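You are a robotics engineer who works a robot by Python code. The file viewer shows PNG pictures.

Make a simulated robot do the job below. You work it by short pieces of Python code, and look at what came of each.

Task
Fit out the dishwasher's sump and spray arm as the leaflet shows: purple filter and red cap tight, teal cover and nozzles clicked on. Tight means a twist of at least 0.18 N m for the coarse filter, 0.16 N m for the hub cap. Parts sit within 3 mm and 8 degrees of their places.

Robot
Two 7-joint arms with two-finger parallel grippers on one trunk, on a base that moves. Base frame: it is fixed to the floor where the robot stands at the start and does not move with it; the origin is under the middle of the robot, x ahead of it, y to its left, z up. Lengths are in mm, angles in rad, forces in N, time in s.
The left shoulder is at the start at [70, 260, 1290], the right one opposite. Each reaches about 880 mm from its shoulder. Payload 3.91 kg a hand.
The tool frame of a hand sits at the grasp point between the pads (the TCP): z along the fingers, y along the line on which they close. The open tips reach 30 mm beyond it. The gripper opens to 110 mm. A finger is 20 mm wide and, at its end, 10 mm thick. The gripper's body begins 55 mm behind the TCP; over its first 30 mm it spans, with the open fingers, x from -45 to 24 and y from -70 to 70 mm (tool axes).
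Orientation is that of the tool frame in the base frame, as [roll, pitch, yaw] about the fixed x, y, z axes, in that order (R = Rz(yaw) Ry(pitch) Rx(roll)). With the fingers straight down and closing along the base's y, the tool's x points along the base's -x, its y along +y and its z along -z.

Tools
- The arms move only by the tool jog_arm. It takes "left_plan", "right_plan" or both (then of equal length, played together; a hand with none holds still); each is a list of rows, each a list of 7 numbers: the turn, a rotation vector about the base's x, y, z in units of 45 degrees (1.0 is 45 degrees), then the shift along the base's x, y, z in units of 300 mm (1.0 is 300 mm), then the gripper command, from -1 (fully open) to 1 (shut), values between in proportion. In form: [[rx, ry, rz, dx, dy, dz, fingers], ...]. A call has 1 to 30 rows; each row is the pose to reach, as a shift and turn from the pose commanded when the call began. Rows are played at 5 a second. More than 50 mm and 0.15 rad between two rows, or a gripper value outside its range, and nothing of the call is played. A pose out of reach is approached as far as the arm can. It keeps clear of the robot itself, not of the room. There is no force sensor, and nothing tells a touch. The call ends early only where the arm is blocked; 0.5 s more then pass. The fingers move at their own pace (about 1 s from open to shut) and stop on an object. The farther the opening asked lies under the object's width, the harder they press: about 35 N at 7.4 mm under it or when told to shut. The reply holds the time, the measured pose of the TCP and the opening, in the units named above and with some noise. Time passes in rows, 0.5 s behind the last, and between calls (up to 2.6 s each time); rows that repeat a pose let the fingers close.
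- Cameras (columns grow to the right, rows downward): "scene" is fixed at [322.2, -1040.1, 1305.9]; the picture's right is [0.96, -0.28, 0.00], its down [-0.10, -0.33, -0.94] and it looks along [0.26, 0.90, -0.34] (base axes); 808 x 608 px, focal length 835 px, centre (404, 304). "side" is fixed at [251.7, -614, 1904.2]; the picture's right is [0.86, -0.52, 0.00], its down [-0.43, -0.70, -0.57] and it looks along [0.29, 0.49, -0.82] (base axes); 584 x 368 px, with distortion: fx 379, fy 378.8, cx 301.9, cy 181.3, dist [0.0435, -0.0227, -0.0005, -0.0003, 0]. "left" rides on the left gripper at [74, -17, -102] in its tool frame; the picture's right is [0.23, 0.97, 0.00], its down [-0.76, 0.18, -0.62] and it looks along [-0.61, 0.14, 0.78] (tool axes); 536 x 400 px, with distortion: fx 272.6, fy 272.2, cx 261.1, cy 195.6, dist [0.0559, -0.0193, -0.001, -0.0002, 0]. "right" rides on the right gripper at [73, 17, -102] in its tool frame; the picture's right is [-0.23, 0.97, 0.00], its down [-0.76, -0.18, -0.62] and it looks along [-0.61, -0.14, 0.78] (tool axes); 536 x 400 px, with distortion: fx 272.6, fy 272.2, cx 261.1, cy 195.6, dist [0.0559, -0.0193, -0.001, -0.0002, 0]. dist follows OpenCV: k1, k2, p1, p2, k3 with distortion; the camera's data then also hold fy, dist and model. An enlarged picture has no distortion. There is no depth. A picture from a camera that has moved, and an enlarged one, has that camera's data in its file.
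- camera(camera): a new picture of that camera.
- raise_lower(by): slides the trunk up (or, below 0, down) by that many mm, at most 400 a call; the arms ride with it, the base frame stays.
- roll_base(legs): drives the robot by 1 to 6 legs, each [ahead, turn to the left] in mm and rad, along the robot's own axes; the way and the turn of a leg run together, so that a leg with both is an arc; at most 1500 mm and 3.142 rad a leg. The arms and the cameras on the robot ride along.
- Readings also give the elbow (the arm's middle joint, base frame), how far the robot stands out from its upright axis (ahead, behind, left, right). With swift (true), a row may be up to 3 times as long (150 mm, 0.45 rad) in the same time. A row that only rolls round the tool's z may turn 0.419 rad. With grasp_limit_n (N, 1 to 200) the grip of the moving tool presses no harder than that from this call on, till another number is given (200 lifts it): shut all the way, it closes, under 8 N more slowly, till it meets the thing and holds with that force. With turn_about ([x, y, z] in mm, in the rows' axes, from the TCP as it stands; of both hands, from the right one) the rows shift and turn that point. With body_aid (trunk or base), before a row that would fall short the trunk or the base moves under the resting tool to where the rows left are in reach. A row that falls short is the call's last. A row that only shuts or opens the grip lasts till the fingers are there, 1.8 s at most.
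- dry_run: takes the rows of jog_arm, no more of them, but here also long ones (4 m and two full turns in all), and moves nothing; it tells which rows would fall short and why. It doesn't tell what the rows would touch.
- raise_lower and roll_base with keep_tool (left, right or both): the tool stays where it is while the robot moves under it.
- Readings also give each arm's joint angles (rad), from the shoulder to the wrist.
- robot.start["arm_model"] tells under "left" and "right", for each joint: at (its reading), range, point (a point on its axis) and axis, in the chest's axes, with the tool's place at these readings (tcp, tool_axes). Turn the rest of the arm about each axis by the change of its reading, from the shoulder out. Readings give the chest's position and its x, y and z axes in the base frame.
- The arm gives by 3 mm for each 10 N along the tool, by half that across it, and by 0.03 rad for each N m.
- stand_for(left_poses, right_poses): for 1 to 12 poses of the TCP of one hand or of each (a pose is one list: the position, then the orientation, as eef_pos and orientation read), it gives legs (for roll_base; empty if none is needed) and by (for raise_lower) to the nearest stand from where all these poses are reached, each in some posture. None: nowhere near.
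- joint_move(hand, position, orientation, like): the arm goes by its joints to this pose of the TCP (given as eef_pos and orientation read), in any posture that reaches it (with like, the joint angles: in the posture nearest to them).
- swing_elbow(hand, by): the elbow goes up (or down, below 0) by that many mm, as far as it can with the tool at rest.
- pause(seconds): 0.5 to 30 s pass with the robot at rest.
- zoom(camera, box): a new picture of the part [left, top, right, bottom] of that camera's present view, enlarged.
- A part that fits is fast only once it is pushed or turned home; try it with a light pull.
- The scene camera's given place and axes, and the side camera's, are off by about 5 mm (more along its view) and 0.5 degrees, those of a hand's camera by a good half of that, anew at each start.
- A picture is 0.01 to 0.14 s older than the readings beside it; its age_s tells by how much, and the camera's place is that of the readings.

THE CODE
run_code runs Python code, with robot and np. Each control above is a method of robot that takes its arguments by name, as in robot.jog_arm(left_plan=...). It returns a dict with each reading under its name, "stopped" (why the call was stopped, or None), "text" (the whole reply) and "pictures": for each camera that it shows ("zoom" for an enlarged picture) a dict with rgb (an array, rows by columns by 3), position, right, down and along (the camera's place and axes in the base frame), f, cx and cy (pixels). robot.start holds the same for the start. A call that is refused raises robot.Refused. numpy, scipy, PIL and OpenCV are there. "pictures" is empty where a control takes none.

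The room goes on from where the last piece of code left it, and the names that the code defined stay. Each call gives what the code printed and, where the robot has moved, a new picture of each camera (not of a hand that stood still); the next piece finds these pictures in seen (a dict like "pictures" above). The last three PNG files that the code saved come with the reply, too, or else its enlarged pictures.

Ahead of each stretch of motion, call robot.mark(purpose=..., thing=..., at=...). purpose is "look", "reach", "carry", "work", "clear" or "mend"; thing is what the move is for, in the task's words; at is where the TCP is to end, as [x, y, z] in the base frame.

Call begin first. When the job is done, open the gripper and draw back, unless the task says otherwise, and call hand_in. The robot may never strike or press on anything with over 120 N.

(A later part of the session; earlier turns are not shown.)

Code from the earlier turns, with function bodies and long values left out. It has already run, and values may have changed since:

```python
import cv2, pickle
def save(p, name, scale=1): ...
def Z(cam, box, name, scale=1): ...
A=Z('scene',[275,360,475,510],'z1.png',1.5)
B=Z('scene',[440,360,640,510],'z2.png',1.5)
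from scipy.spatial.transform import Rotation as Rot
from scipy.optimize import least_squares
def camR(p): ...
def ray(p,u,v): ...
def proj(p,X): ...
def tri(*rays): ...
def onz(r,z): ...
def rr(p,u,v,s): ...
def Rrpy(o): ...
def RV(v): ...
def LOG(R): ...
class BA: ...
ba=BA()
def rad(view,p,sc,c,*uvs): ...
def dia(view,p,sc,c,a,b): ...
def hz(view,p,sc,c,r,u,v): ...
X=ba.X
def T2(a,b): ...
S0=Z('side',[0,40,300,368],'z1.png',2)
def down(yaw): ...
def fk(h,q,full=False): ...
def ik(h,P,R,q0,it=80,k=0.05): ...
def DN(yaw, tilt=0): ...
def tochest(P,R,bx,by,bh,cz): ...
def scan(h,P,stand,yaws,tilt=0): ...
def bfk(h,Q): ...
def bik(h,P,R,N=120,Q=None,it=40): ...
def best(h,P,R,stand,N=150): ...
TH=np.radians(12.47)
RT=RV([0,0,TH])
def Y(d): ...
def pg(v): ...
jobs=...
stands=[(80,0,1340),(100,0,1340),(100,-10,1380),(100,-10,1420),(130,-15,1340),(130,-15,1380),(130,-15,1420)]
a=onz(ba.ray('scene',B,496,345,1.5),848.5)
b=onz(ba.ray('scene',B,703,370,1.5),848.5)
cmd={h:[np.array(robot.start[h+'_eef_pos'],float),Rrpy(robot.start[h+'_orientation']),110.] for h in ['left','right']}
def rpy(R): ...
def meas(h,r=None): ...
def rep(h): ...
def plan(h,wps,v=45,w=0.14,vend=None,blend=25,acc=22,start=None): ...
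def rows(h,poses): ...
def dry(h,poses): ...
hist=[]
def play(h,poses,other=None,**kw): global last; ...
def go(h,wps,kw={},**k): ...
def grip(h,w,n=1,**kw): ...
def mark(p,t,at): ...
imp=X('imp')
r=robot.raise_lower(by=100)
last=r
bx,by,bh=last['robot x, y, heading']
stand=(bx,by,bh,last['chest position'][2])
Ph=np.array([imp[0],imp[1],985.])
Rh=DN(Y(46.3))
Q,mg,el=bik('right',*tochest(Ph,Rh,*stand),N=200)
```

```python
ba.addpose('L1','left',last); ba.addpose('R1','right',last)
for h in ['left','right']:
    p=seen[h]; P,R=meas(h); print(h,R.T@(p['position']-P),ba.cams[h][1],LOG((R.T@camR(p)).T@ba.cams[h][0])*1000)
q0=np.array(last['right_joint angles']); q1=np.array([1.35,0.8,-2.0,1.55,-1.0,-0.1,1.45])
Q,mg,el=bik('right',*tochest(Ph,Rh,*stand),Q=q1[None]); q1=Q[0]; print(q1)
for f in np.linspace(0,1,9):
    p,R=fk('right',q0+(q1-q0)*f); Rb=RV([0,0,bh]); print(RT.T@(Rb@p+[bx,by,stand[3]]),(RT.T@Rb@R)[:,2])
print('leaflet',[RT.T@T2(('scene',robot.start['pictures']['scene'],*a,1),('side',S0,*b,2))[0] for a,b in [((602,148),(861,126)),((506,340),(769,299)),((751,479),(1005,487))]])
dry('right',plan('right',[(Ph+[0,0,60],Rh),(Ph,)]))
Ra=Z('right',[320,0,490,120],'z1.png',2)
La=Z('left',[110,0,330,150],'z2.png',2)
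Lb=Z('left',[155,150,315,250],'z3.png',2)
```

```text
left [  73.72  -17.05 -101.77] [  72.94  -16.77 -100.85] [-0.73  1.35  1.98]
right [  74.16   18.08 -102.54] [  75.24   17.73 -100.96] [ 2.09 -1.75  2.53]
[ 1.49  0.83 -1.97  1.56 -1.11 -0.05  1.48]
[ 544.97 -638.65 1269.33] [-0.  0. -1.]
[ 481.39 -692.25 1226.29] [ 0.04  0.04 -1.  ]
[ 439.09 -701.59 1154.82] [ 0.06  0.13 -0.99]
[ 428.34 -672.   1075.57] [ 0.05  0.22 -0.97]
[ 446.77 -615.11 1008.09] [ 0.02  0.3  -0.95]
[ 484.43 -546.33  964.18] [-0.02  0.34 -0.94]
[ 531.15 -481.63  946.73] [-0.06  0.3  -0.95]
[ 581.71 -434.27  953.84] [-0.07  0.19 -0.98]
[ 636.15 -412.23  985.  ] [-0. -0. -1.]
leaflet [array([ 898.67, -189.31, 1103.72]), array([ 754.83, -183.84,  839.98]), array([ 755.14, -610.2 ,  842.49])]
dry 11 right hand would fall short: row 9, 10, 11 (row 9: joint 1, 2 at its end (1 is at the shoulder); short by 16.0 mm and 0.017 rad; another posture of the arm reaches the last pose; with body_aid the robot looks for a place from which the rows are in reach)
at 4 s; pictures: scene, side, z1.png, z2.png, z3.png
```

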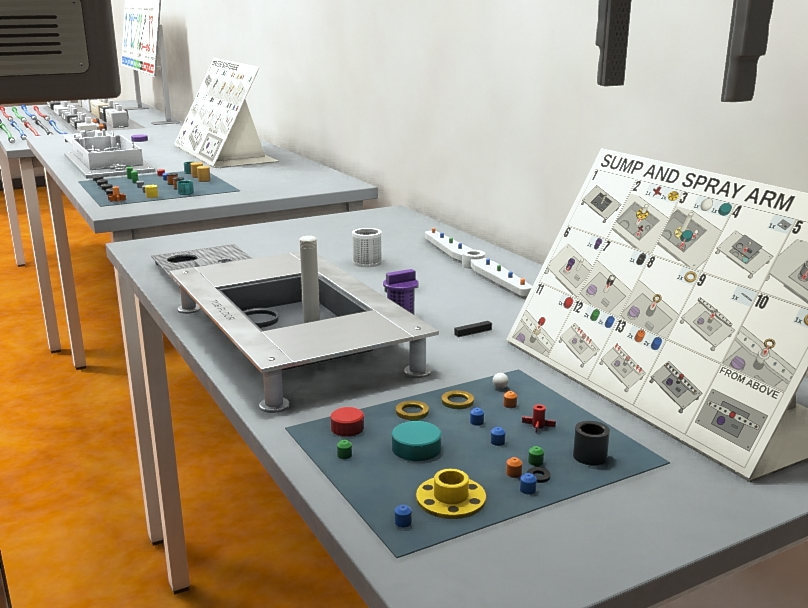

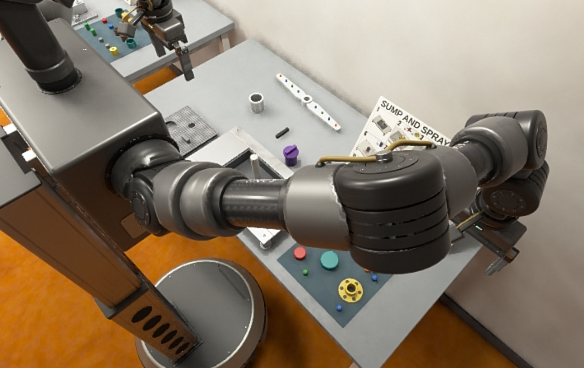

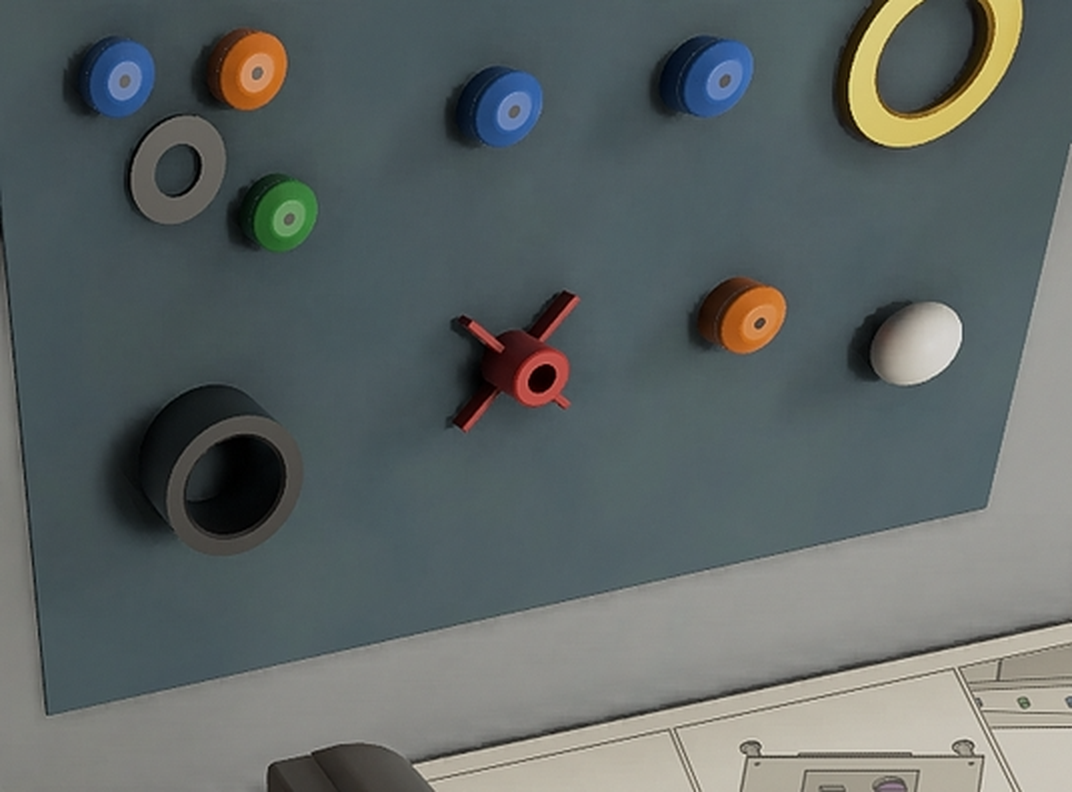

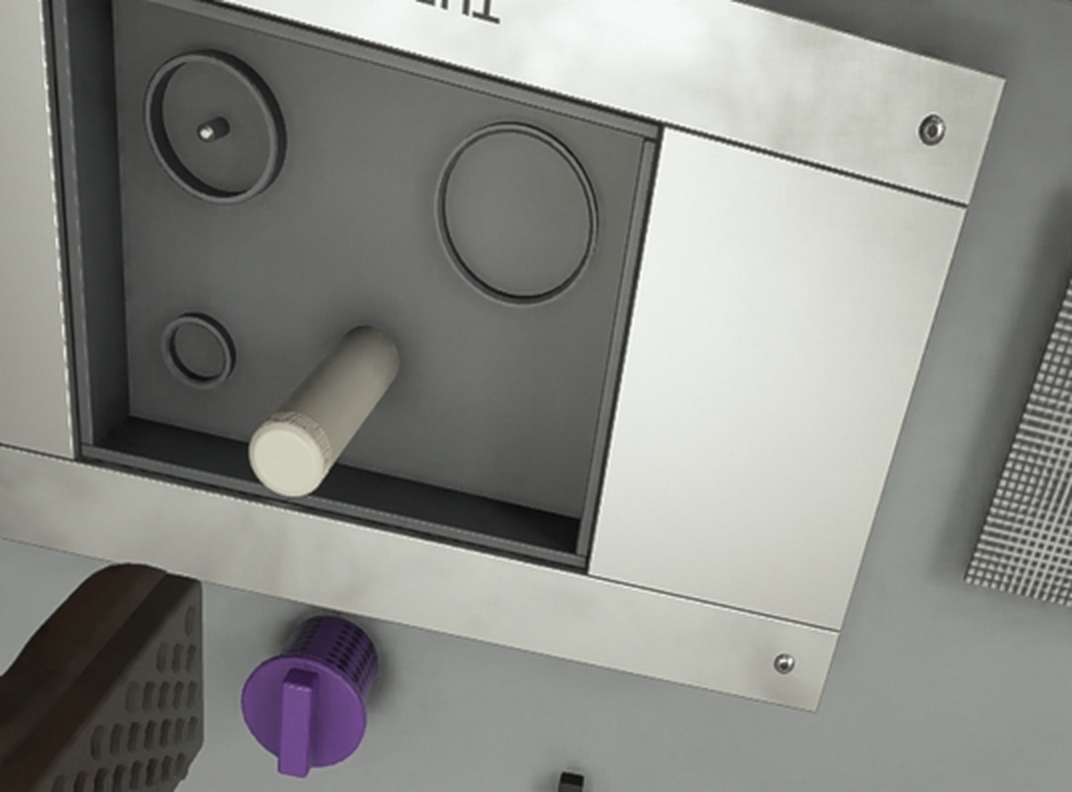

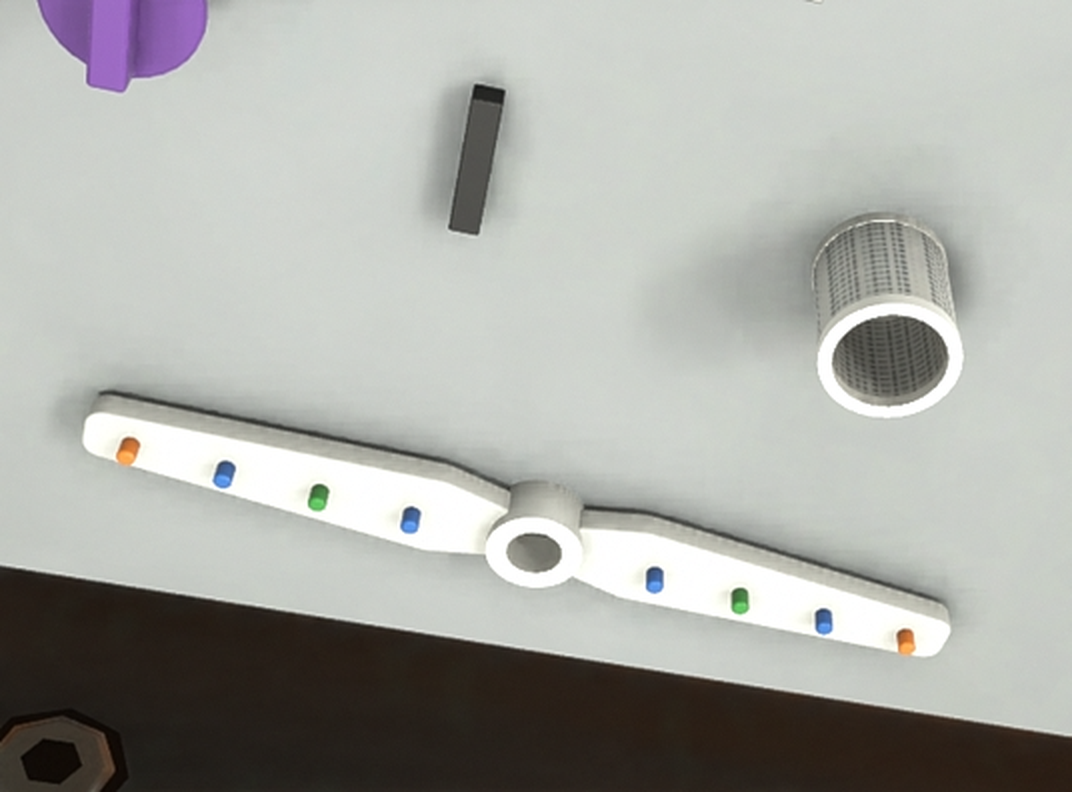

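```python
ba.add('R1',Ra,2,dict(b3=(125,81),o2=(257.5,73),g2=(289,219),b2=(514,112),b1=(725,81),o1=(760,323),imp=(542,377),sp=(235,484),ball=(916,343),mat3=(47,716),mat1=(987,507)))
ba.add('L1',La,2,dict(shaft=(206,132),pump=(210,127),seat=(197,350),ring=(517,214),pipe=(286,459),c1=(663,127),c4=(589,573),c3=(75,459),sNL=(932,130),sFL=(784,664),mFR=(965,580)))
ba.add('L1',Lb,2,dict(hub=(534,552),fine=(890,359),p7=(126,456),p6=(223,480),p5=(317,503),p4=(410,526),p3=(654,585),p2=(740,607),p1=(824,628),p0=(906,648)))
ba.solve(); ba.show('imp','pipe','shaft','right','left','hub','mat','tub')
imp=X('imp'); Ph=np.array([imp[0],imp[1],985.])
last=robot.joint_move(hand='right',position=[float(a) for a in Ph],orientation=rpy(Rh),like=[1.35,0.8,-2.0,1.55,-1.0,-0.1,1.45]); cmd['right']=[Ph,Rh,110.]; rep('right'); rep('left')
```

```text
rms 0.46 worst [(('side', 'sp'), np.float64(1.8)), (('R0', 'teal'), np.float64(1.6)), (('L0', 'tool', (np.float64(10.0), np.float64(55.0), np.float64(30.0))), np.float64(-1.5)), (('side', 'mNR'), np.float64(1.5)), (('side', 'mFR'), np.float64(-1.5)), (('R0', 'tool', (np.float64(10.0), np.float64(55.0), np.float64(30.0))), np.float64(-1.5))]
c:left [ 2.28  0.12 -0.32  0.94 -1.18 -4.63] +- [0.43 0.4  0.49 2.12 2.21 1.41]
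c:right [ 0.03  1.01 -5.54 -3.33 -0.57  0.81] +- [0.39 0.41 0.52 2.11 1.84 1.54]
x:imp [ 709.54 -266.24  865.24] +- [0.92 0.94 0.98]
x:hub [857.9  331.97 862.83] +- [1.53 1.73 1.27]
x:shaft [458.16  15.68 875.26] +- [0.81 0.87 1.07]
x:pipe [512.22  87.26 984.69] +- [0.73 0.79 0.75]
z:mat [840.52] +- [0.99]
z:tub [900.32] +- [0.8]
right pos [ 708.6 -265.4  984.6] err [-0.94  0.84 -0.4 ] rot err mrad [3.1 1.2 2.9] w 110.0 q [ 1.46  0.84 -1.92  1.56 -1.14 -0.07  1.48] chest z 1393.5 t 8.4 
left pos [ 387.6  190.2 1335.9] err [-0.7  1.7  0.8] rot err mrad [-2.1 -0.5 -0. ] w 110.2 q [ 2.37  0.35 -1.57  2.48 -1.07  0.66 -2.42] chest z 1393.5 t 8.4
at 8 s; pictures: scene, right, side
```

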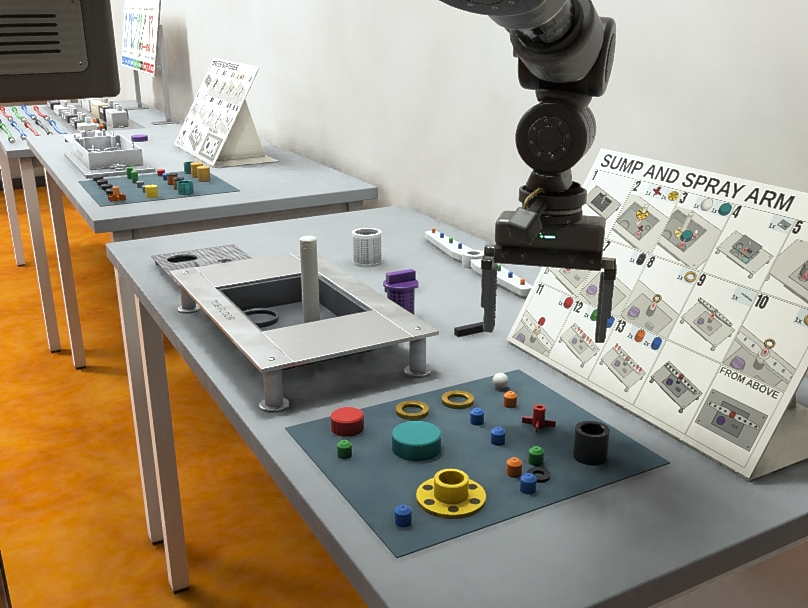

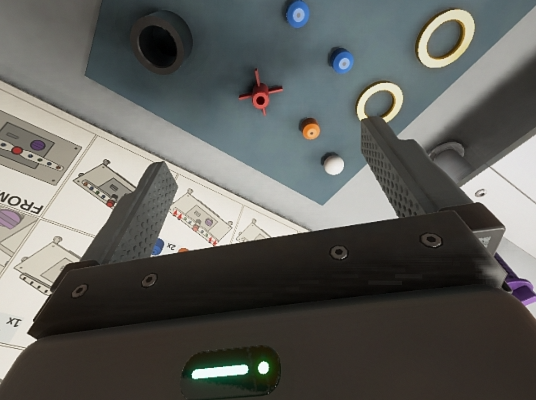

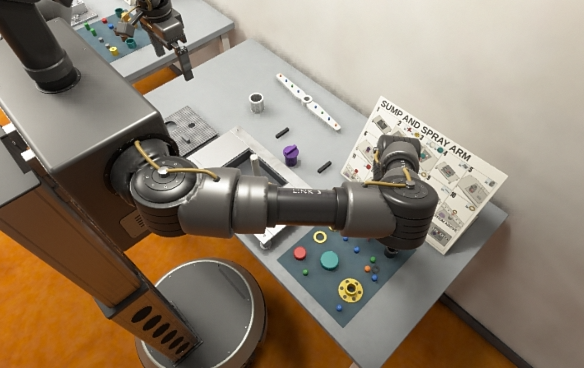

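```python
from scipy.ndimage import map_coordinates, gaussian_filter
RAW=robot.start['pictures']
def camof(view): return view if view in('scene','side') else ba.poses[view][0]
def zat(view,Xs,half=20,minw=None):
    c=camof(view); uv=ba.proj(view,RAW[c],Xs); R,t=ba.cam(view); d=((np.atleast_2d(Xs)-t)@R)[:,2].min()
    Hh,Ww=RAW[c]['rgb'].shape[:2]; m=half*RAW[c]['f']/d; lo=uv.min(0)-m; hi=uv.max(0)+m
    w=min(Ww,max(hi[0]-lo[0],(hi[1]-lo[1])*Ww/Hh,minw or Ww/6)); h=w*Hh/Ww; ce=(lo+hi)/2
    l=np.clip(ce[0]-w/2,0,Ww-w); tp=np.clip(ce[1]-h/2,0,Hh-h)
    return robot.zoom(camera=c,box=[int(l),int(tp),int(l+w),int(tp+h)])['pictures']['zoom']
def circ(c,r,th,Bs=None):
    Bs=np.eye(3) if Bs is None else Bs
    return np.array(c)+r*(np.cos(th)[:,None]*Bs[:,0]+np.sin(th)[:,None]*Bs[:,1])
def edges(p,a,b,sr,pol=0,ch=None):
    """strongest edge along a->b (pixel points), within +-sr px of a"""
    im=gaussian_filter(p['rgb'].astype(float),(0.8,0.8,0)); n=b-a; n/=np.linalg.norm(n,axis=1)[:,None]
    s=np.arange(-sr-1,sr+1.01,0.25); Pn=a[:,None]+s[None,:,None]*n[:,None]-0.5
    v=np.stack([map_coordinates(im[...,k],[Pn[...,1],Pn[...,0]],order=1,cval=np.nan) for k in range(3)],-1)
    g=v[:,4:]-v[:,:-4]; s=s[2:-2]
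    g=np.linalg.norm(g,axis=2) if pol==0 else pol*(g@(np.ones(3)/1.7 if ch is None else np.array(ch,float)))
    bad=np.isnan(g).any(1); g=np.nan_to_num(g); i=g.argmax(1); st=g.max(1); off=np.zeros(len(a))
    for k in range(len(a)):
        sl=slice(max(0,i[k]-5),i[k]+6); w=np.maximum(g[k,sl]-0.6*st[k],0); off[k]=(w*s[sl]).sum()/max(w.sum(),1e-9)
    st[bad]=0
    return a+off[:,None]*n,st
def fitcirc(view,p,c,r,sr=1.5,arc=None,pol=0,ch=None,fixr=False,Bs=None,N=72,thr=6):
    """fit a level circle (or one in basis Bs); arc in degrees, 0 = toward the camera"""
    c=np.array(c,float); Bs=np.eye(3) if Bs is None else Bs; R,t=ba.cam(view); w=(t-c)@Bs; a0=np.arctan2(w[1],w[0])
    th=a0+(np.linspace(0,2*np.pi,N,endpoint=False) if arc is None else np.concatenate([np.radians(np.linspace(a,b,max(5,int((b-a)/3)))) for a,b in np.reshape(arc,(-1,2))]))
    pxmm=p['f']/((c-t)@R)[2]
    for it,srr in enumerate([sr,min(sr,max(0.6,2.5/pxmm)),min(sr,max(0.45,2/pxmm))]):
        a=ba.proj(view,p,circ(c,r,th,Bs)); b=ba.proj(view,p,circ(c,r+0.1,th,Bs)); tn=ba.proj(view,p,circ(c,r,th+0.01,Bs))-a
        n=np.c_[tn[:,1],-tn[:,0]]; n*=np.sign((n*(b-a)).sum(1))[:,None]
        e,st=edges(p,a,a+n,srr*pxmm,pol,ch); ok=st>max(thr,0.25*np.median(st))
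        if ok.sum()<5: return None
        Pw=[]
        for u,v in e[ok]:
            o,d=ba.ray(view,p,u,v,1); Pw.append((o+d*((c-o)@Bs[:,2])/(d@Bs[:,2])-c)@Bs[:,:2])
        Pw=np.array(Pw)
        f=lambda x:np.linalg.norm(Pw-x[:2],axis=1)-(r if fixr else x[2])
        so=least_squares(f,[0,0] if fixr else [0,0,r],loss='cauchy',f_scale=0.3 if it==0 else 0.12); c=c+Bs[:,:2]@so.x[:2]
        if not fixr: r=so.x[2]
    res=f(so.x); p.setdefault('marks',[]).append(e[ok][abs(res)<0.3]); p.setdefault('lines',[]).append(ba.proj(view,p,circ(c,r,np.linspace(0,2*np.pi,24),Bs)))
    return dict(c=c,r=round(r,2),inl=round(float(np.sum(abs(res)<0.25)/len(th)),2),uv=ba.proj(view,p,c)[0])
def draw(p,sc=1.5):
    im=cv2.resize(p['rgb'],None,fx=sc,fy=sc,interpolation=cv2.INTER_CUBIC)
    for m in p.get('marks',[]):
        for u,v in m: cv2.circle(im,(int((u*sc-.5)*16),int((v*sc-.5)*16)),12,(255,0,255),-1,cv2.LINE_AA,4)
    for m in p.get('pred',[]):
        for u,v in m: cv2.circle(im,(int((u*sc-.5)*16),int((v*sc-.5)*16)),14,(0,255,0),-1,cv2.LINE_AA,4)
    return im
def sheet(ps,name='z1.png',sc=1.0,cols=2):
    ims=[draw(p,sc) for p in ps]; h=max(i.shape[0] for i in ims); w=max(i.shape[1] for i in ims); cols=min(cols,len(ims))
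    out=np.zeros((h*int(np.ceil(len(ims)/cols)),w*cols,3),np.uint8)
    for k,i in enumerate(ims): out[k//cols*h:k//cols*h+i.shape[0],k%cols*w:k%cols*w+i.shape[1]]=i
    save(out,name)
def pred(view,p,c,r,Bs=None,N=36): p.setdefault('pred',[]).append(ba.proj(view,p,circ(c,r,np.linspace(0,2*np.pi,N,endpoint=False),Bs)))
def obs(view,n,r,sr=1.5,half=None,sig=0.12,add=True,**k):
    p=zat(view,X(n),half or r+4); f=fitcirc(view,p,X(n),r,sr,**k)
    if f is None: print(view,n,'no fit'); return p
    print(view,n,'d',f['c']-X(n),'r',f['r'],'inl',f['inl'])
    R,t=ba.cam(view)
    if add and f['inl']>0.4: ba.add(view,p,1,{n:tuple(f['uv'])},sig=max(0.4,sig*p['f']/((X(n)-t)@R)[2]))
    return p
ba.addpose('R2','right',last)
ps=[obs('R2','imp',3.5,2,pol=1),obs('R2','b1',1.4,2,pol=1),obs('R2','b2',1.4,2,pol=1),obs('R2','o1',1.4,2,pol=1),obs('R2','w1',19.5,2,pol=-1),obs('R2','sp',18,2,pol=-1)]
sheet(ps,cols=3,sc=0.8)
```

```text
R2 imp d [-0.73  0.81  0.  ] r 3.55 inl 1.0
R2 b1 d [-0.48  0.65  0.  ] r 1.37 inl 1.0
R2 b2 d [-0.54  1.06  0.  ] r 1.38 inl 1.0
R2 o1 d [-0.85  0.32  0.  ] r 1.37 inl 1.0
R2 w1 d [-0.43  0.47  0.  ] r 19.43 inl 1.0
R2 sp d [-0.99  1.53  0.  ] r 17.83 inl 0.31
at 8 s; pictures: z1.png
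```

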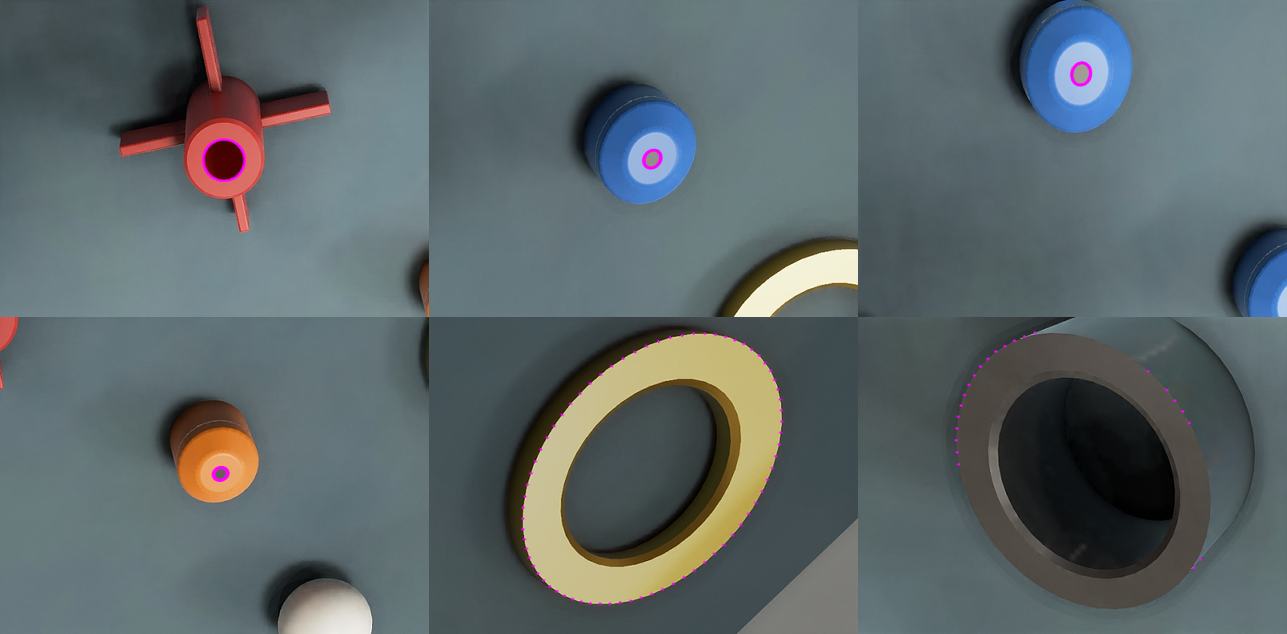

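```python
ba.obs=[o for o in ba.obs if not(o[0]=='scene' and o[1] in ba.zg['noz']+['imp','w1','w2'])]
for n in ba.zg['noz']: obs('scene',n,1.4,1.2,pol=1,sig=0.1)
obs('scene','imp',3.55,1.2,pol=1,sig=0.1); obs('scene','w1',19.45,1.5,pol=-1,ch=[1,0,0]); obs('scene','w2',19.45,1.5,pol=-1,ch=[1,0,0])
obs('R2','w2',19.45,2,pol=-1,arc=[-100,100],fixr=True)
ba.solve(); ba.show('imp','right','R2','mat','noz')
imp=X('imp')
mark('reach','impeller',[imp[0],imp[1],886])
go('right',[([imp[0],imp[1],910],Rh,30)],v=25)
ba.addpose('R3','right',last)
ps=[obs('R3','imp',3.55,2,pol=1,half=25),obs('R3','o1',1.4,2,pol=1),obs('R3','b1',1.4,2,pol=1)]
ps.append(zat('scene',imp+[0,0,15],35))
sheet(ps,cols=2,sc=1)
```

```text
scene g1 d [-0.02  0.05  0.  ] r 1.35 inl 1.0
scene g2 d [0.19 0.24 0.  ] r 1.34 inl 1.0
scene b1 d [-0.07 -0.34  0.  ] r 1.31 inl 1.0
scene b2 d [ 0.05 -0.07  0.  ] r 1.33 inl 1.0
scene b3 d [0.19 0.03 0.  ] r 1.34 inl 1.0
scene b4 d [-0.11 -0.06  0.  ] r 1.35 inl 1.0
scene o1 d [-0.22 -0.35  0.  ] r 1.3 inl 1.0
scene o2 d [0.06 0.03 0.  ] r 1.33 inl 1.0
scene imp d [ 0.16 -0.08  0.  ] r 3.48 inl 1.0
scene w1 d [-0.07 -0.2   0.  ] r 19.49 inl 1.0
scene w2 d [-0.14 -0.15  0.  ] r 19.5 inl 1.0
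R2 w2 d [-0.67  0.29  0.  ] r 19.45 inl 0.92
rms 0.47 worst [(('side', 'sp'), np.float64(1.8)), (('R0', 'g2'), np.float64(1.7)), (('R0', 'teal'), np.float64(1.7)), (('side', 'mFR'), np.float64(-1.5)), (('L0', 'tool', (np.float64(10.0), np.float64(55.0), np.float64(30.0))), np.float64(-1.5)), (('side', 'mNR'), np.float64(1.5))]
c:right [-0.07  1.13 -5.77 -2.93 -0.04  0.26] +- [0.34 0.36 0.48 1.85 1.53 1.37]
x:imp [ 709.33 -265.72  864.84] +- [0.55 0.51 0.68]
z:noz [857.64] +- [0.66]
z:mat [840.24] +- [0.84]
p:R2 [ 0.29 -0.37  0.33 -0.15 -0.28  0.68] +- [0.42 0.41 0.41 1.43 1.4  1.25]
right pos [ 708.4 -265.4  911.1] err [-0.93  0.32  1.1 ] rot err mrad [-1.3 -2.2  3.9] w 30.2 q [ 1.3   0.78 -1.93  1.4  -1.   -0.1   1.39] chest z 1393.5 t 9.7 
R3 imp no fit
R3 o1 d [-0.11 -0.06  0.  ] r 1.37 inl 0.67
R3 b1 d [-0.12 -0.01  0.  ] r 1.39 inl 1.0
at 10 s; pictures: scene, right, side, z1.png
```

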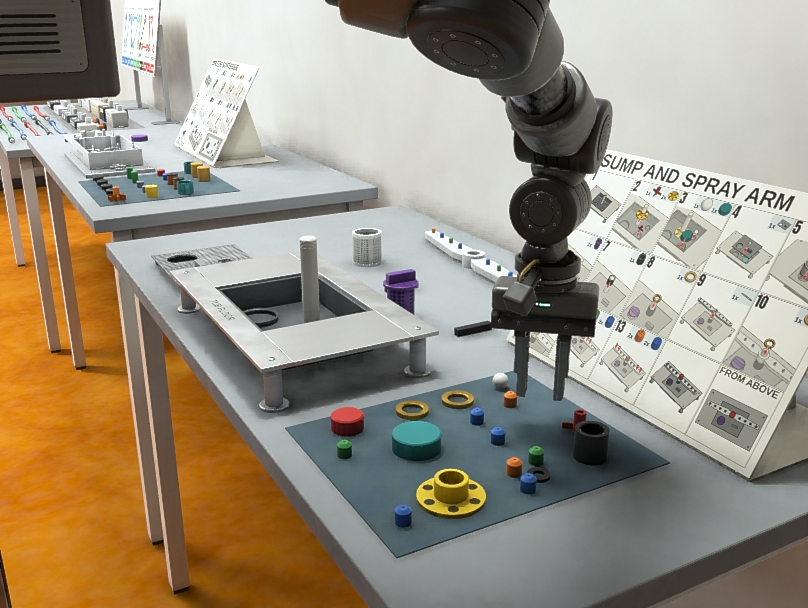

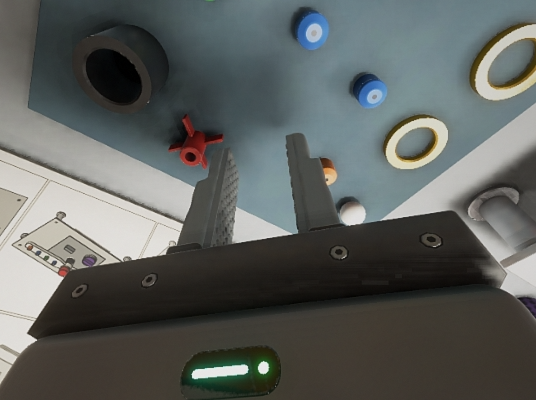

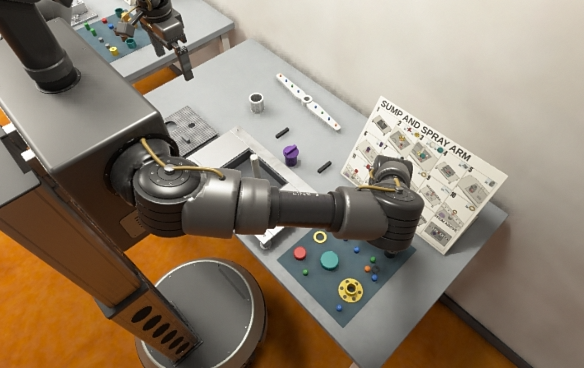

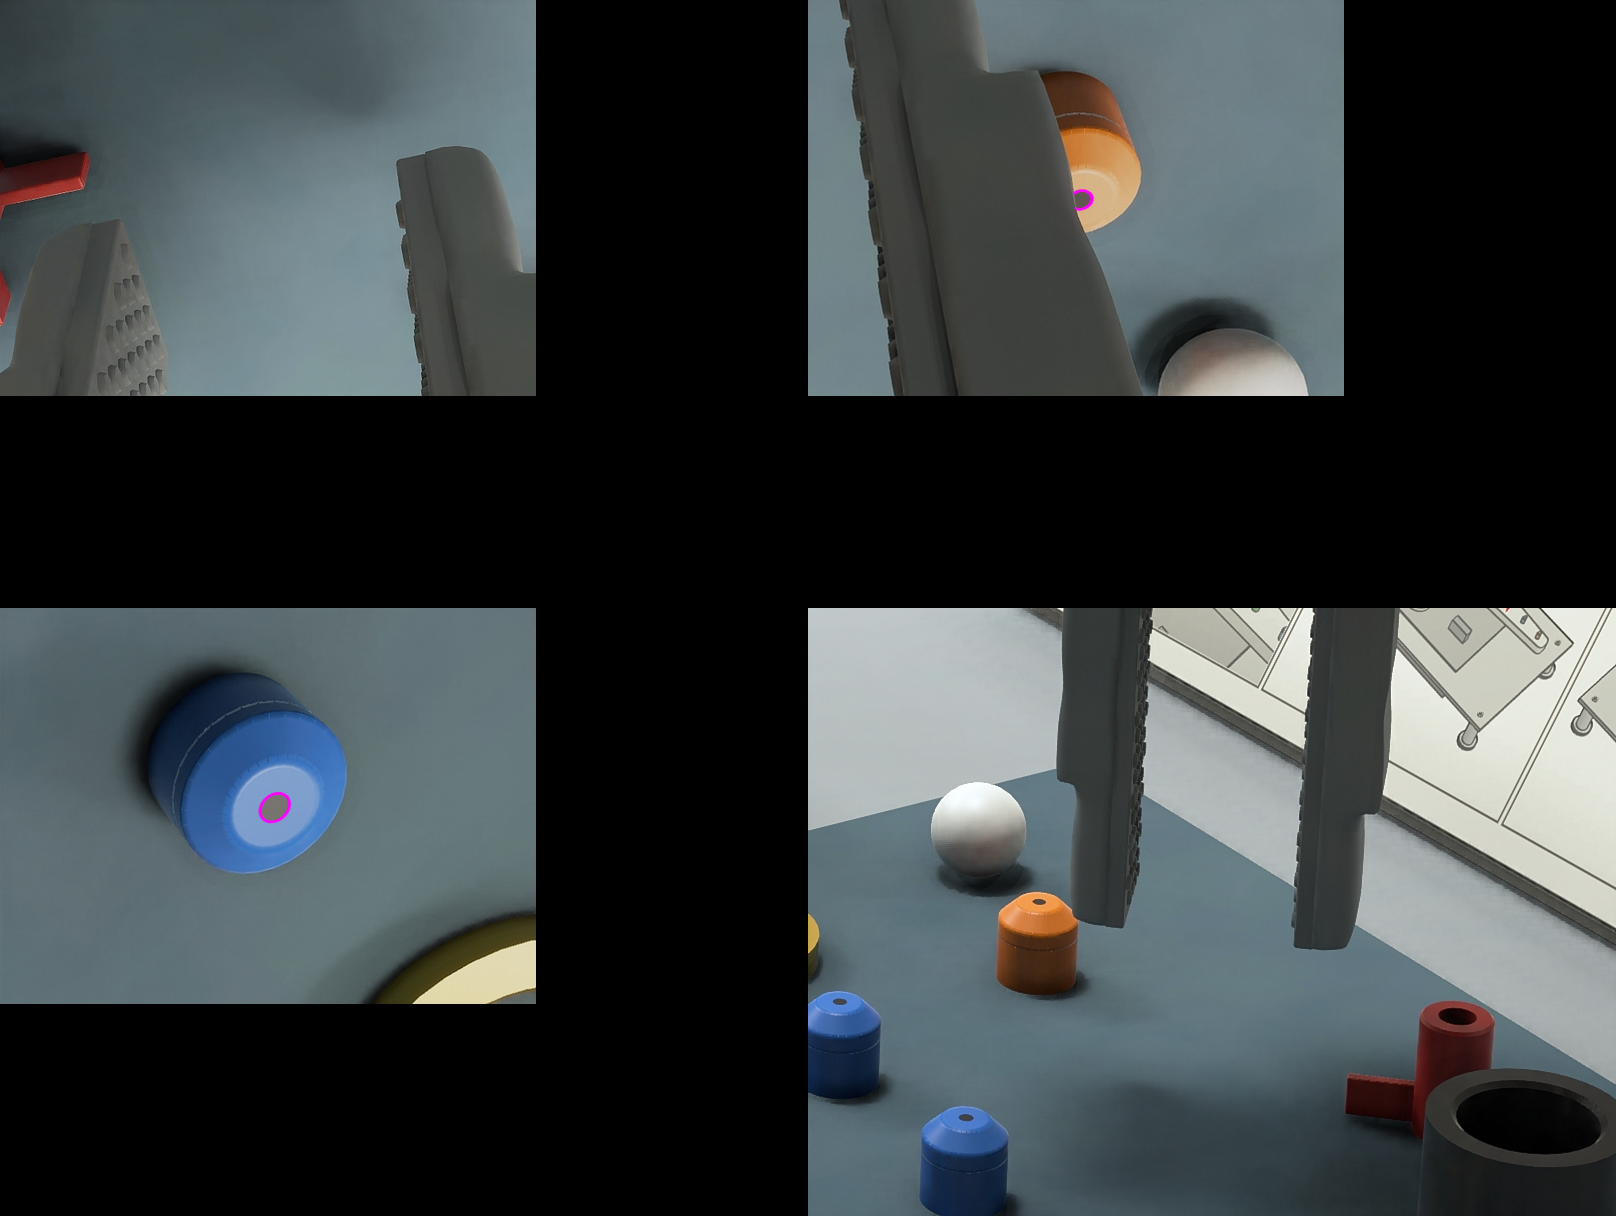

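```python
g=onz(ba.ray('R3',dict(RAW['right']),191,156,1),864.8); print(g)
ba.val['x:imp2']=g
ps=[obs('R3','imp2',3.55,3,pol=1,half=25)]
ba.val['x:imp2']=onz(ba.ray('R3',ps[0],*ps[0]['lines'][0][:-1].mean(0),1),864.8)
obs('scene','imp2',3.5,1.5,pol=1); obs('R3','b2',1.4,1.5,pol=1); obs('R3','w2',19.45,1.5,pol=-1); obs('R3','w1',19.45,1.5,pol=-1,fixr=True)
for n in ba.zg['noz']: obs('scene',n,1.4,1.2,pol=1,add=False)
ps.append(obs('R3','sp',12.4,1.5,pol=1,add=False))
ba.zg['imp']=['imp','imp2']
ba.solve(); ba.show('imp2','right','R3','mat','noz','sp')
sheet(ps,sc=1.3)
```

```text
[ 747.2  -290.34  864.8 ]
R3 imp2 d [0.94 0.51 0.  ] r 3.56 inl 1.0
scene imp2 d [0.31 0.17 0.  ] r 3.49 inl 1.0
R3 b2 d [-0.17 -0.02  0.  ] r 1.39 inl 1.0
R3 w2 d [-0.18 -0.02  0.  ] r 19.48 inl 1.0
R3 w1 d [-0.26  0.11  0.  ] r 19.45 inl 0.69
scene g1 d [-0.01  0.05  0.  ] r 1.35 inl 1.0
scene g2 d [0.02 0.1  0.  ] r 1.33 inl 1.0
scene b1 d [-0.07 -0.1   0.  ] r 1.3 inl 1.0
scene b2 d [-0.02 -0.06  0.  ] r 1.33 inl 1.0
scene b3 d [0.02 0.04 0.  ] r 1.34 inl 1.0
scene b4 d [-0.01  0.02  0.  ] r 1.35 inl 1.0
scene o1 d [-0.06 -0.07  0.  ] r 1.29 inl 1.0
scene o2 d [0.02 0.04 0.  ] r 1.33 inl 1.0
R3 sp d [-0.57  0.43  0.  ] r 12.42 inl 0.9
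rms 0.46 worst [(('side', 'sp'), np.float64(1.8)), (('R0', 'g2'), np.float64(1.7)), (('R0', 'teal'), np.float64(1.7)), (('side', 'mFR'), np.float64(-1.5)), (('L0', 'tool', (np.float64(10.0), np.float64(55.0), np.float64(30.0))), np.float64(-1.5)), (('side', 'mNR'), np.float64(1.5))]
c:right [-0.02  1.14 -5.82 -2.93 -0.29 -0.08] +- [0.31 0.34 0.45 1.7  1.36 1.29]
x:sp [ 732.43 -344.95  875.03] +- [0.56 0.61 0.74]
z:noz [857.64] +- [0.58]
z:mat [840.24] +- [0.78]
p:R3 [ 0.07  0.   -0.02 -0.15 -0.57  0.16] +- [0.35 0.34 0.36 1.37 1.29 1.08]
x:imp2 [ 748.28 -289.83  864.82] +- [0.49 0.43 0.6 ]
at 10 s; pictures: z1.png
```

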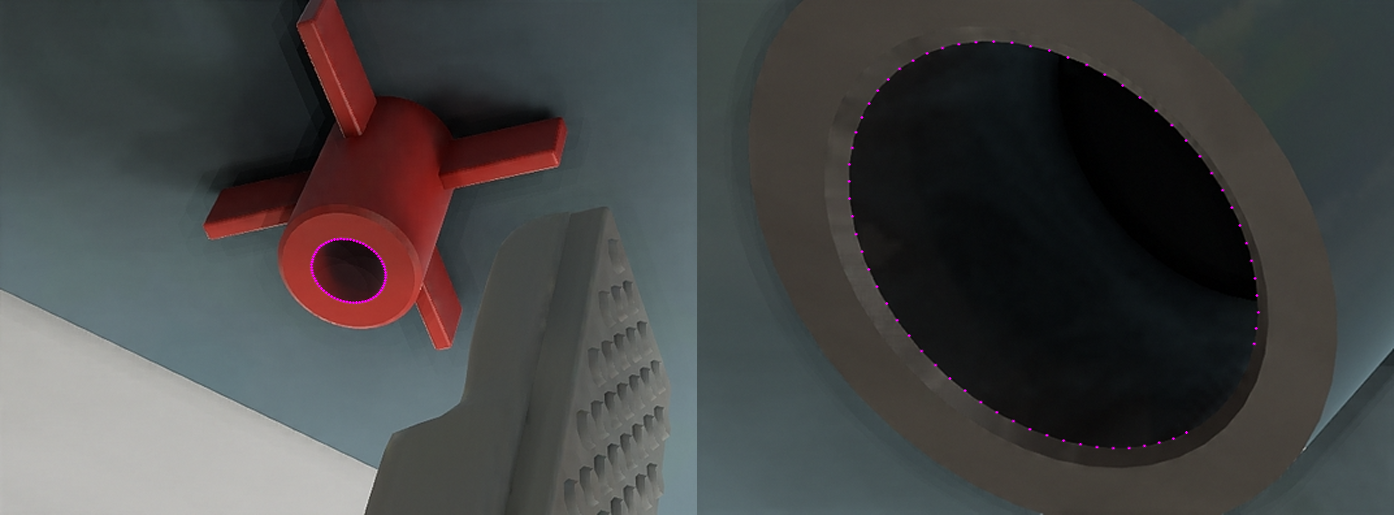

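```python
off=ba.tool('R3')[1]-cmd['right'][0]; print(off)
imp=X('imp2'); T=np.array([imp[0],imp[1],imp[2]-9+30])-off*[1,1,0.5]
mark('reach','impeller',T)
go('right',[([T[0],T[1],911],None,26),(T,None,26,12)],v=22,blend=10)
ba.addpose('R4','right',last)
ps=[obs('R4','imp2',3.55,2,pol=1,half=22)]
obs('R4','b1',1.4,1.5,pol=1); obs('R4','b2',1.4,1.5,pol=1); obs('R4','w2',19.45,1.5,pol=-1,fixr=True)
ba.solve(); R,t=ba.tool('R4'); print('imp in tool',R.T@(X('imp2')-t))
sheet(ps,sc=1.3)
```

```text
[-0.86  0.32  1.08]
right pos [ 749.4 -289.5  885. ] err [ 0.26  0.65 -0.28] rot err mrad [-1.2  0.   3.9] w 25.8 q [ 1.25  0.69 -1.94  1.1  -0.95  0.03  1.22] chest z 1393.5 t 11.2 
R4 imp2 d [0.35 0.36 0.  ] r 3.57 inl 1.0
R4 b1 d [0.   0.73 0.  ] r 1.4 inl 1.0
R4 b2 d [-0.08  0.55  0.  ] r 1.4 inl 1.0
R4 w2 d [0.12 0.85 0.  ] r 19.45 inl 0.61
rms 0.46 worst [(('side', 'sp'), np.float64(1.8)), (('R0', 'teal'), np.float64(1.7)), (('R0', 'g2'), np.float64(1.7)), (('side', 'mFR'), np.float64(-1.5)), (('L0', 'tool', (np.float64(10.0), np.float64(55.0), np.float64(30.0))), np.float64(-1.5)), (('side', 'mNR'), np.float64(1.5))]
imp in tool [ 0.66  0.78 19.7 ]
at 11 s; pictures: scene, right, side, z1.png
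```

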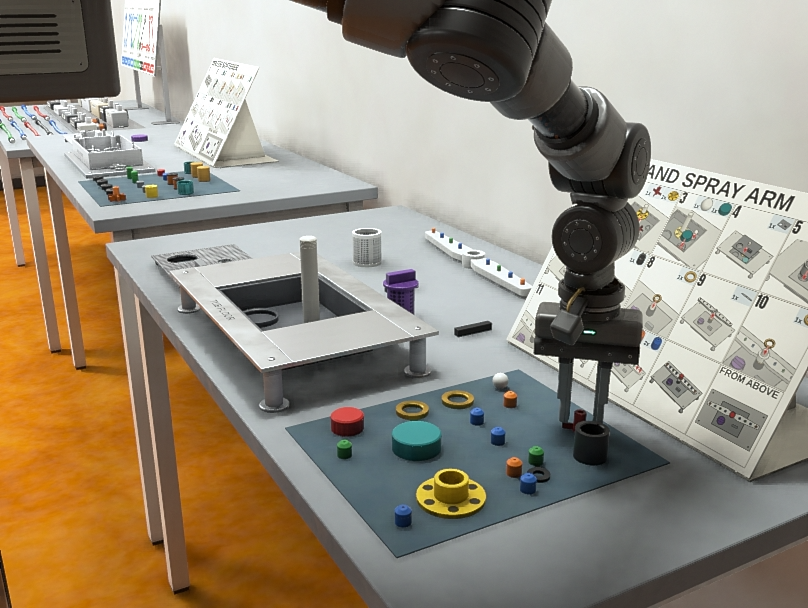

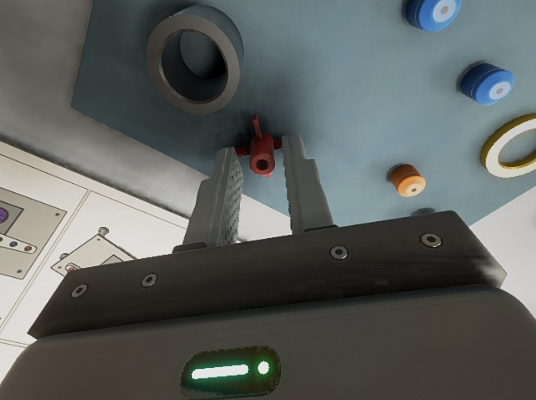

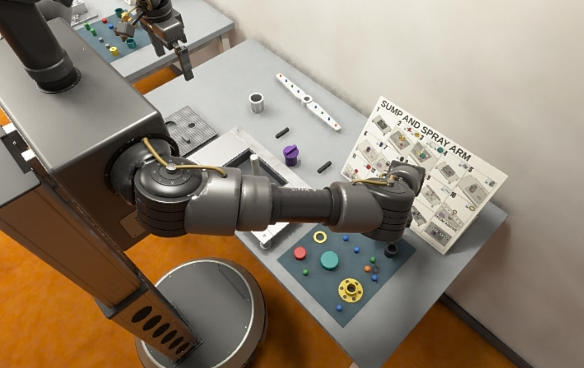

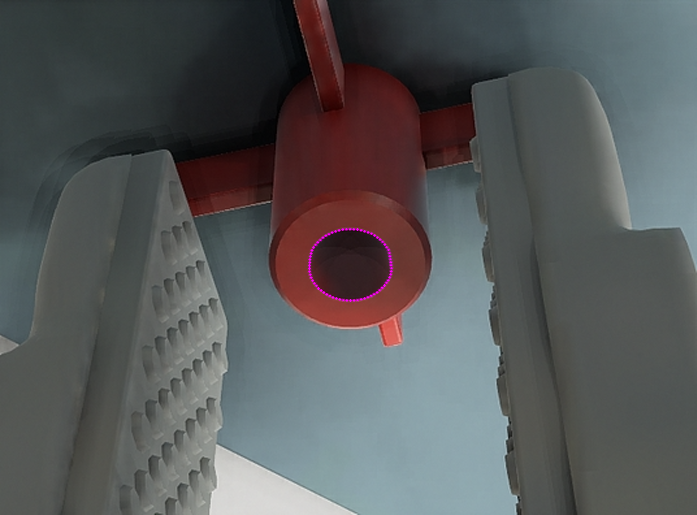

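```python
def inhand(view,c,r,sr=1.5,half=None,Bt=None,**k):
    """fit a circle of a held part; c in the tool frame"""
    R,t=ba.tool(view); cw=R@np.array(c,float)+t; p=zat(view,cw,half or r+5)
    f=fitcirc(view,p,cw,r,sr,Bs=R if Bt is None else R@Bt,**k)
    if f is None: print('in hand: no fit'); return None,p
    ct=R.T@(f['c']-t); print('in hand',ct,'r',f['r'],'inl',f['inl']); return ct,p
grip('right',0)
ba.addpose('tmp','right',last); c0,p0=inhand('tmp',[0.66,0,19.7],3.56,pol=1,half=18)
sh=X('shaft'); mark('carry','impeller',[sh[0],sh[1],899])
P=cmd['right'][0]
pl=plan('right',[([P[0],P[1],968],),([sh[0]+10,sh[1]-30,975],DN(Y(90))),([sh[0],sh[1],962],)],blend=45)
if dry('right',pl): play('right',pl)
```

```text
right pos [ 748.6 -288.8  885. ] err [-0.54  1.35 -0.28] rot err mrad [-0.3 -0.5  3.9] w 12.6 q [ 1.27  0.69 -1.98  1.1  -0.93  0.04  1.23] chest z 1393.7 t 12.1 
in hand [ 0.66 -0.05 19.7 ] r 3.55 inl 0.99
dry 14 every row is in reach
right pos [456.1  16.6 962.4] err [-1.6   0.74  0.4 ] rot err mrad [-0.4 -2.7 -0.8] w 12.6 q [ 1.4   0.05 -2.07  2.07 -1.19 -0.39  1.98] chest z 1394.3 t 15.6
at 16 s; pictures: scene, right, side, 095_zoom.png
```

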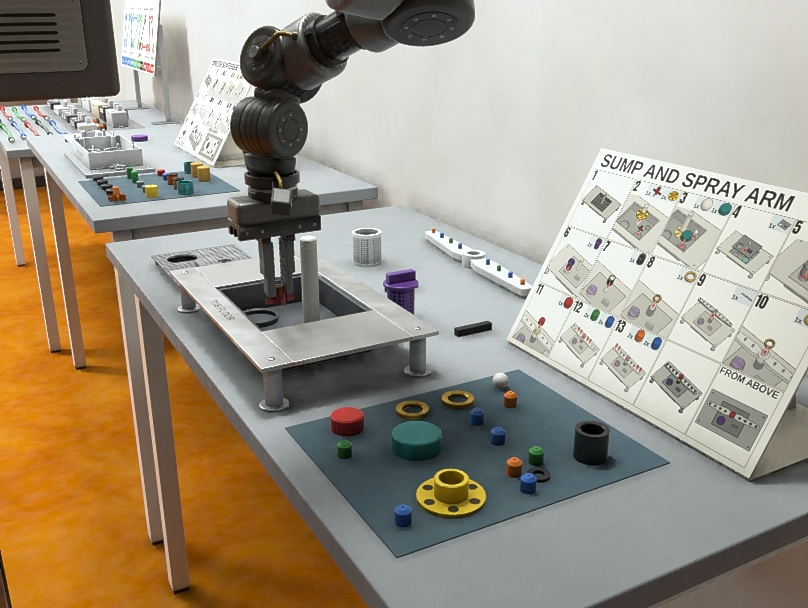

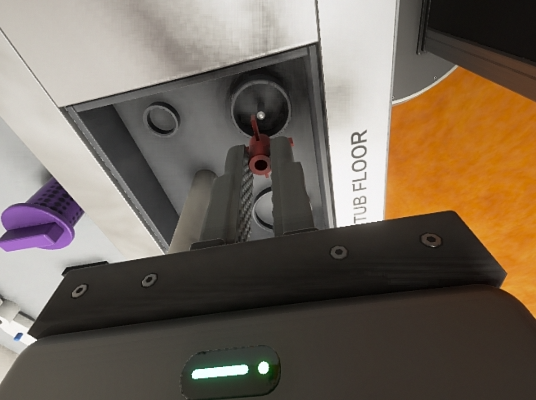

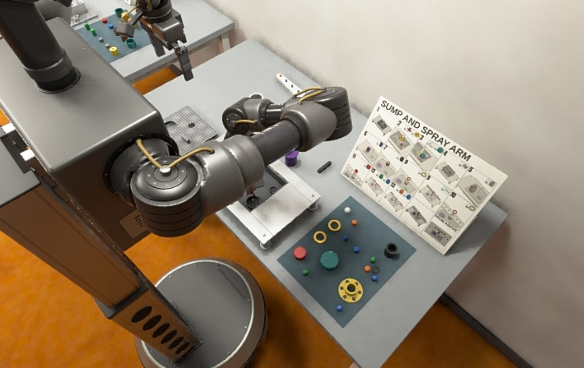

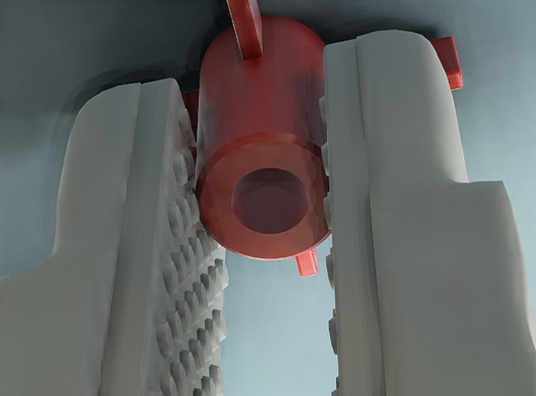

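```python
ba.addpose('R5','right',last)
p1=obs('R5','pump',20.6,1.2,pol=1,arc=[-140,140],half=28,add=False)
p2=obs('R5','seat',10.9,1.2,pol=1,half=16,add=False)
p3=zat('R5',X('shaft'),8); pred('R5',p3,X('shaft'),2); pred('R5',p3,X('shaft')*[1,1,0]+[0,0,854],3)
c1,p4=inhand('R5',[0.66,0,19.7],3.56,pol=1,half=18)
sheet([p1,p2,p3,p4],sc=1.3)
p5=zat('R5',[X('c2'),X('c3')],15); save(p5,'z2.png',2)
```

```text
R5 pump d [-1.09  0.9   0.  ] r 20.94 inl 1.0
R5 seat d [-1.63 -0.09  0.  ] r 10.79 inl 0.76
in hand [ 0.68 -0.05 19.7 ] r 3.55 inl 1.0
at 16 s; pictures: z1.png, z2.png
```

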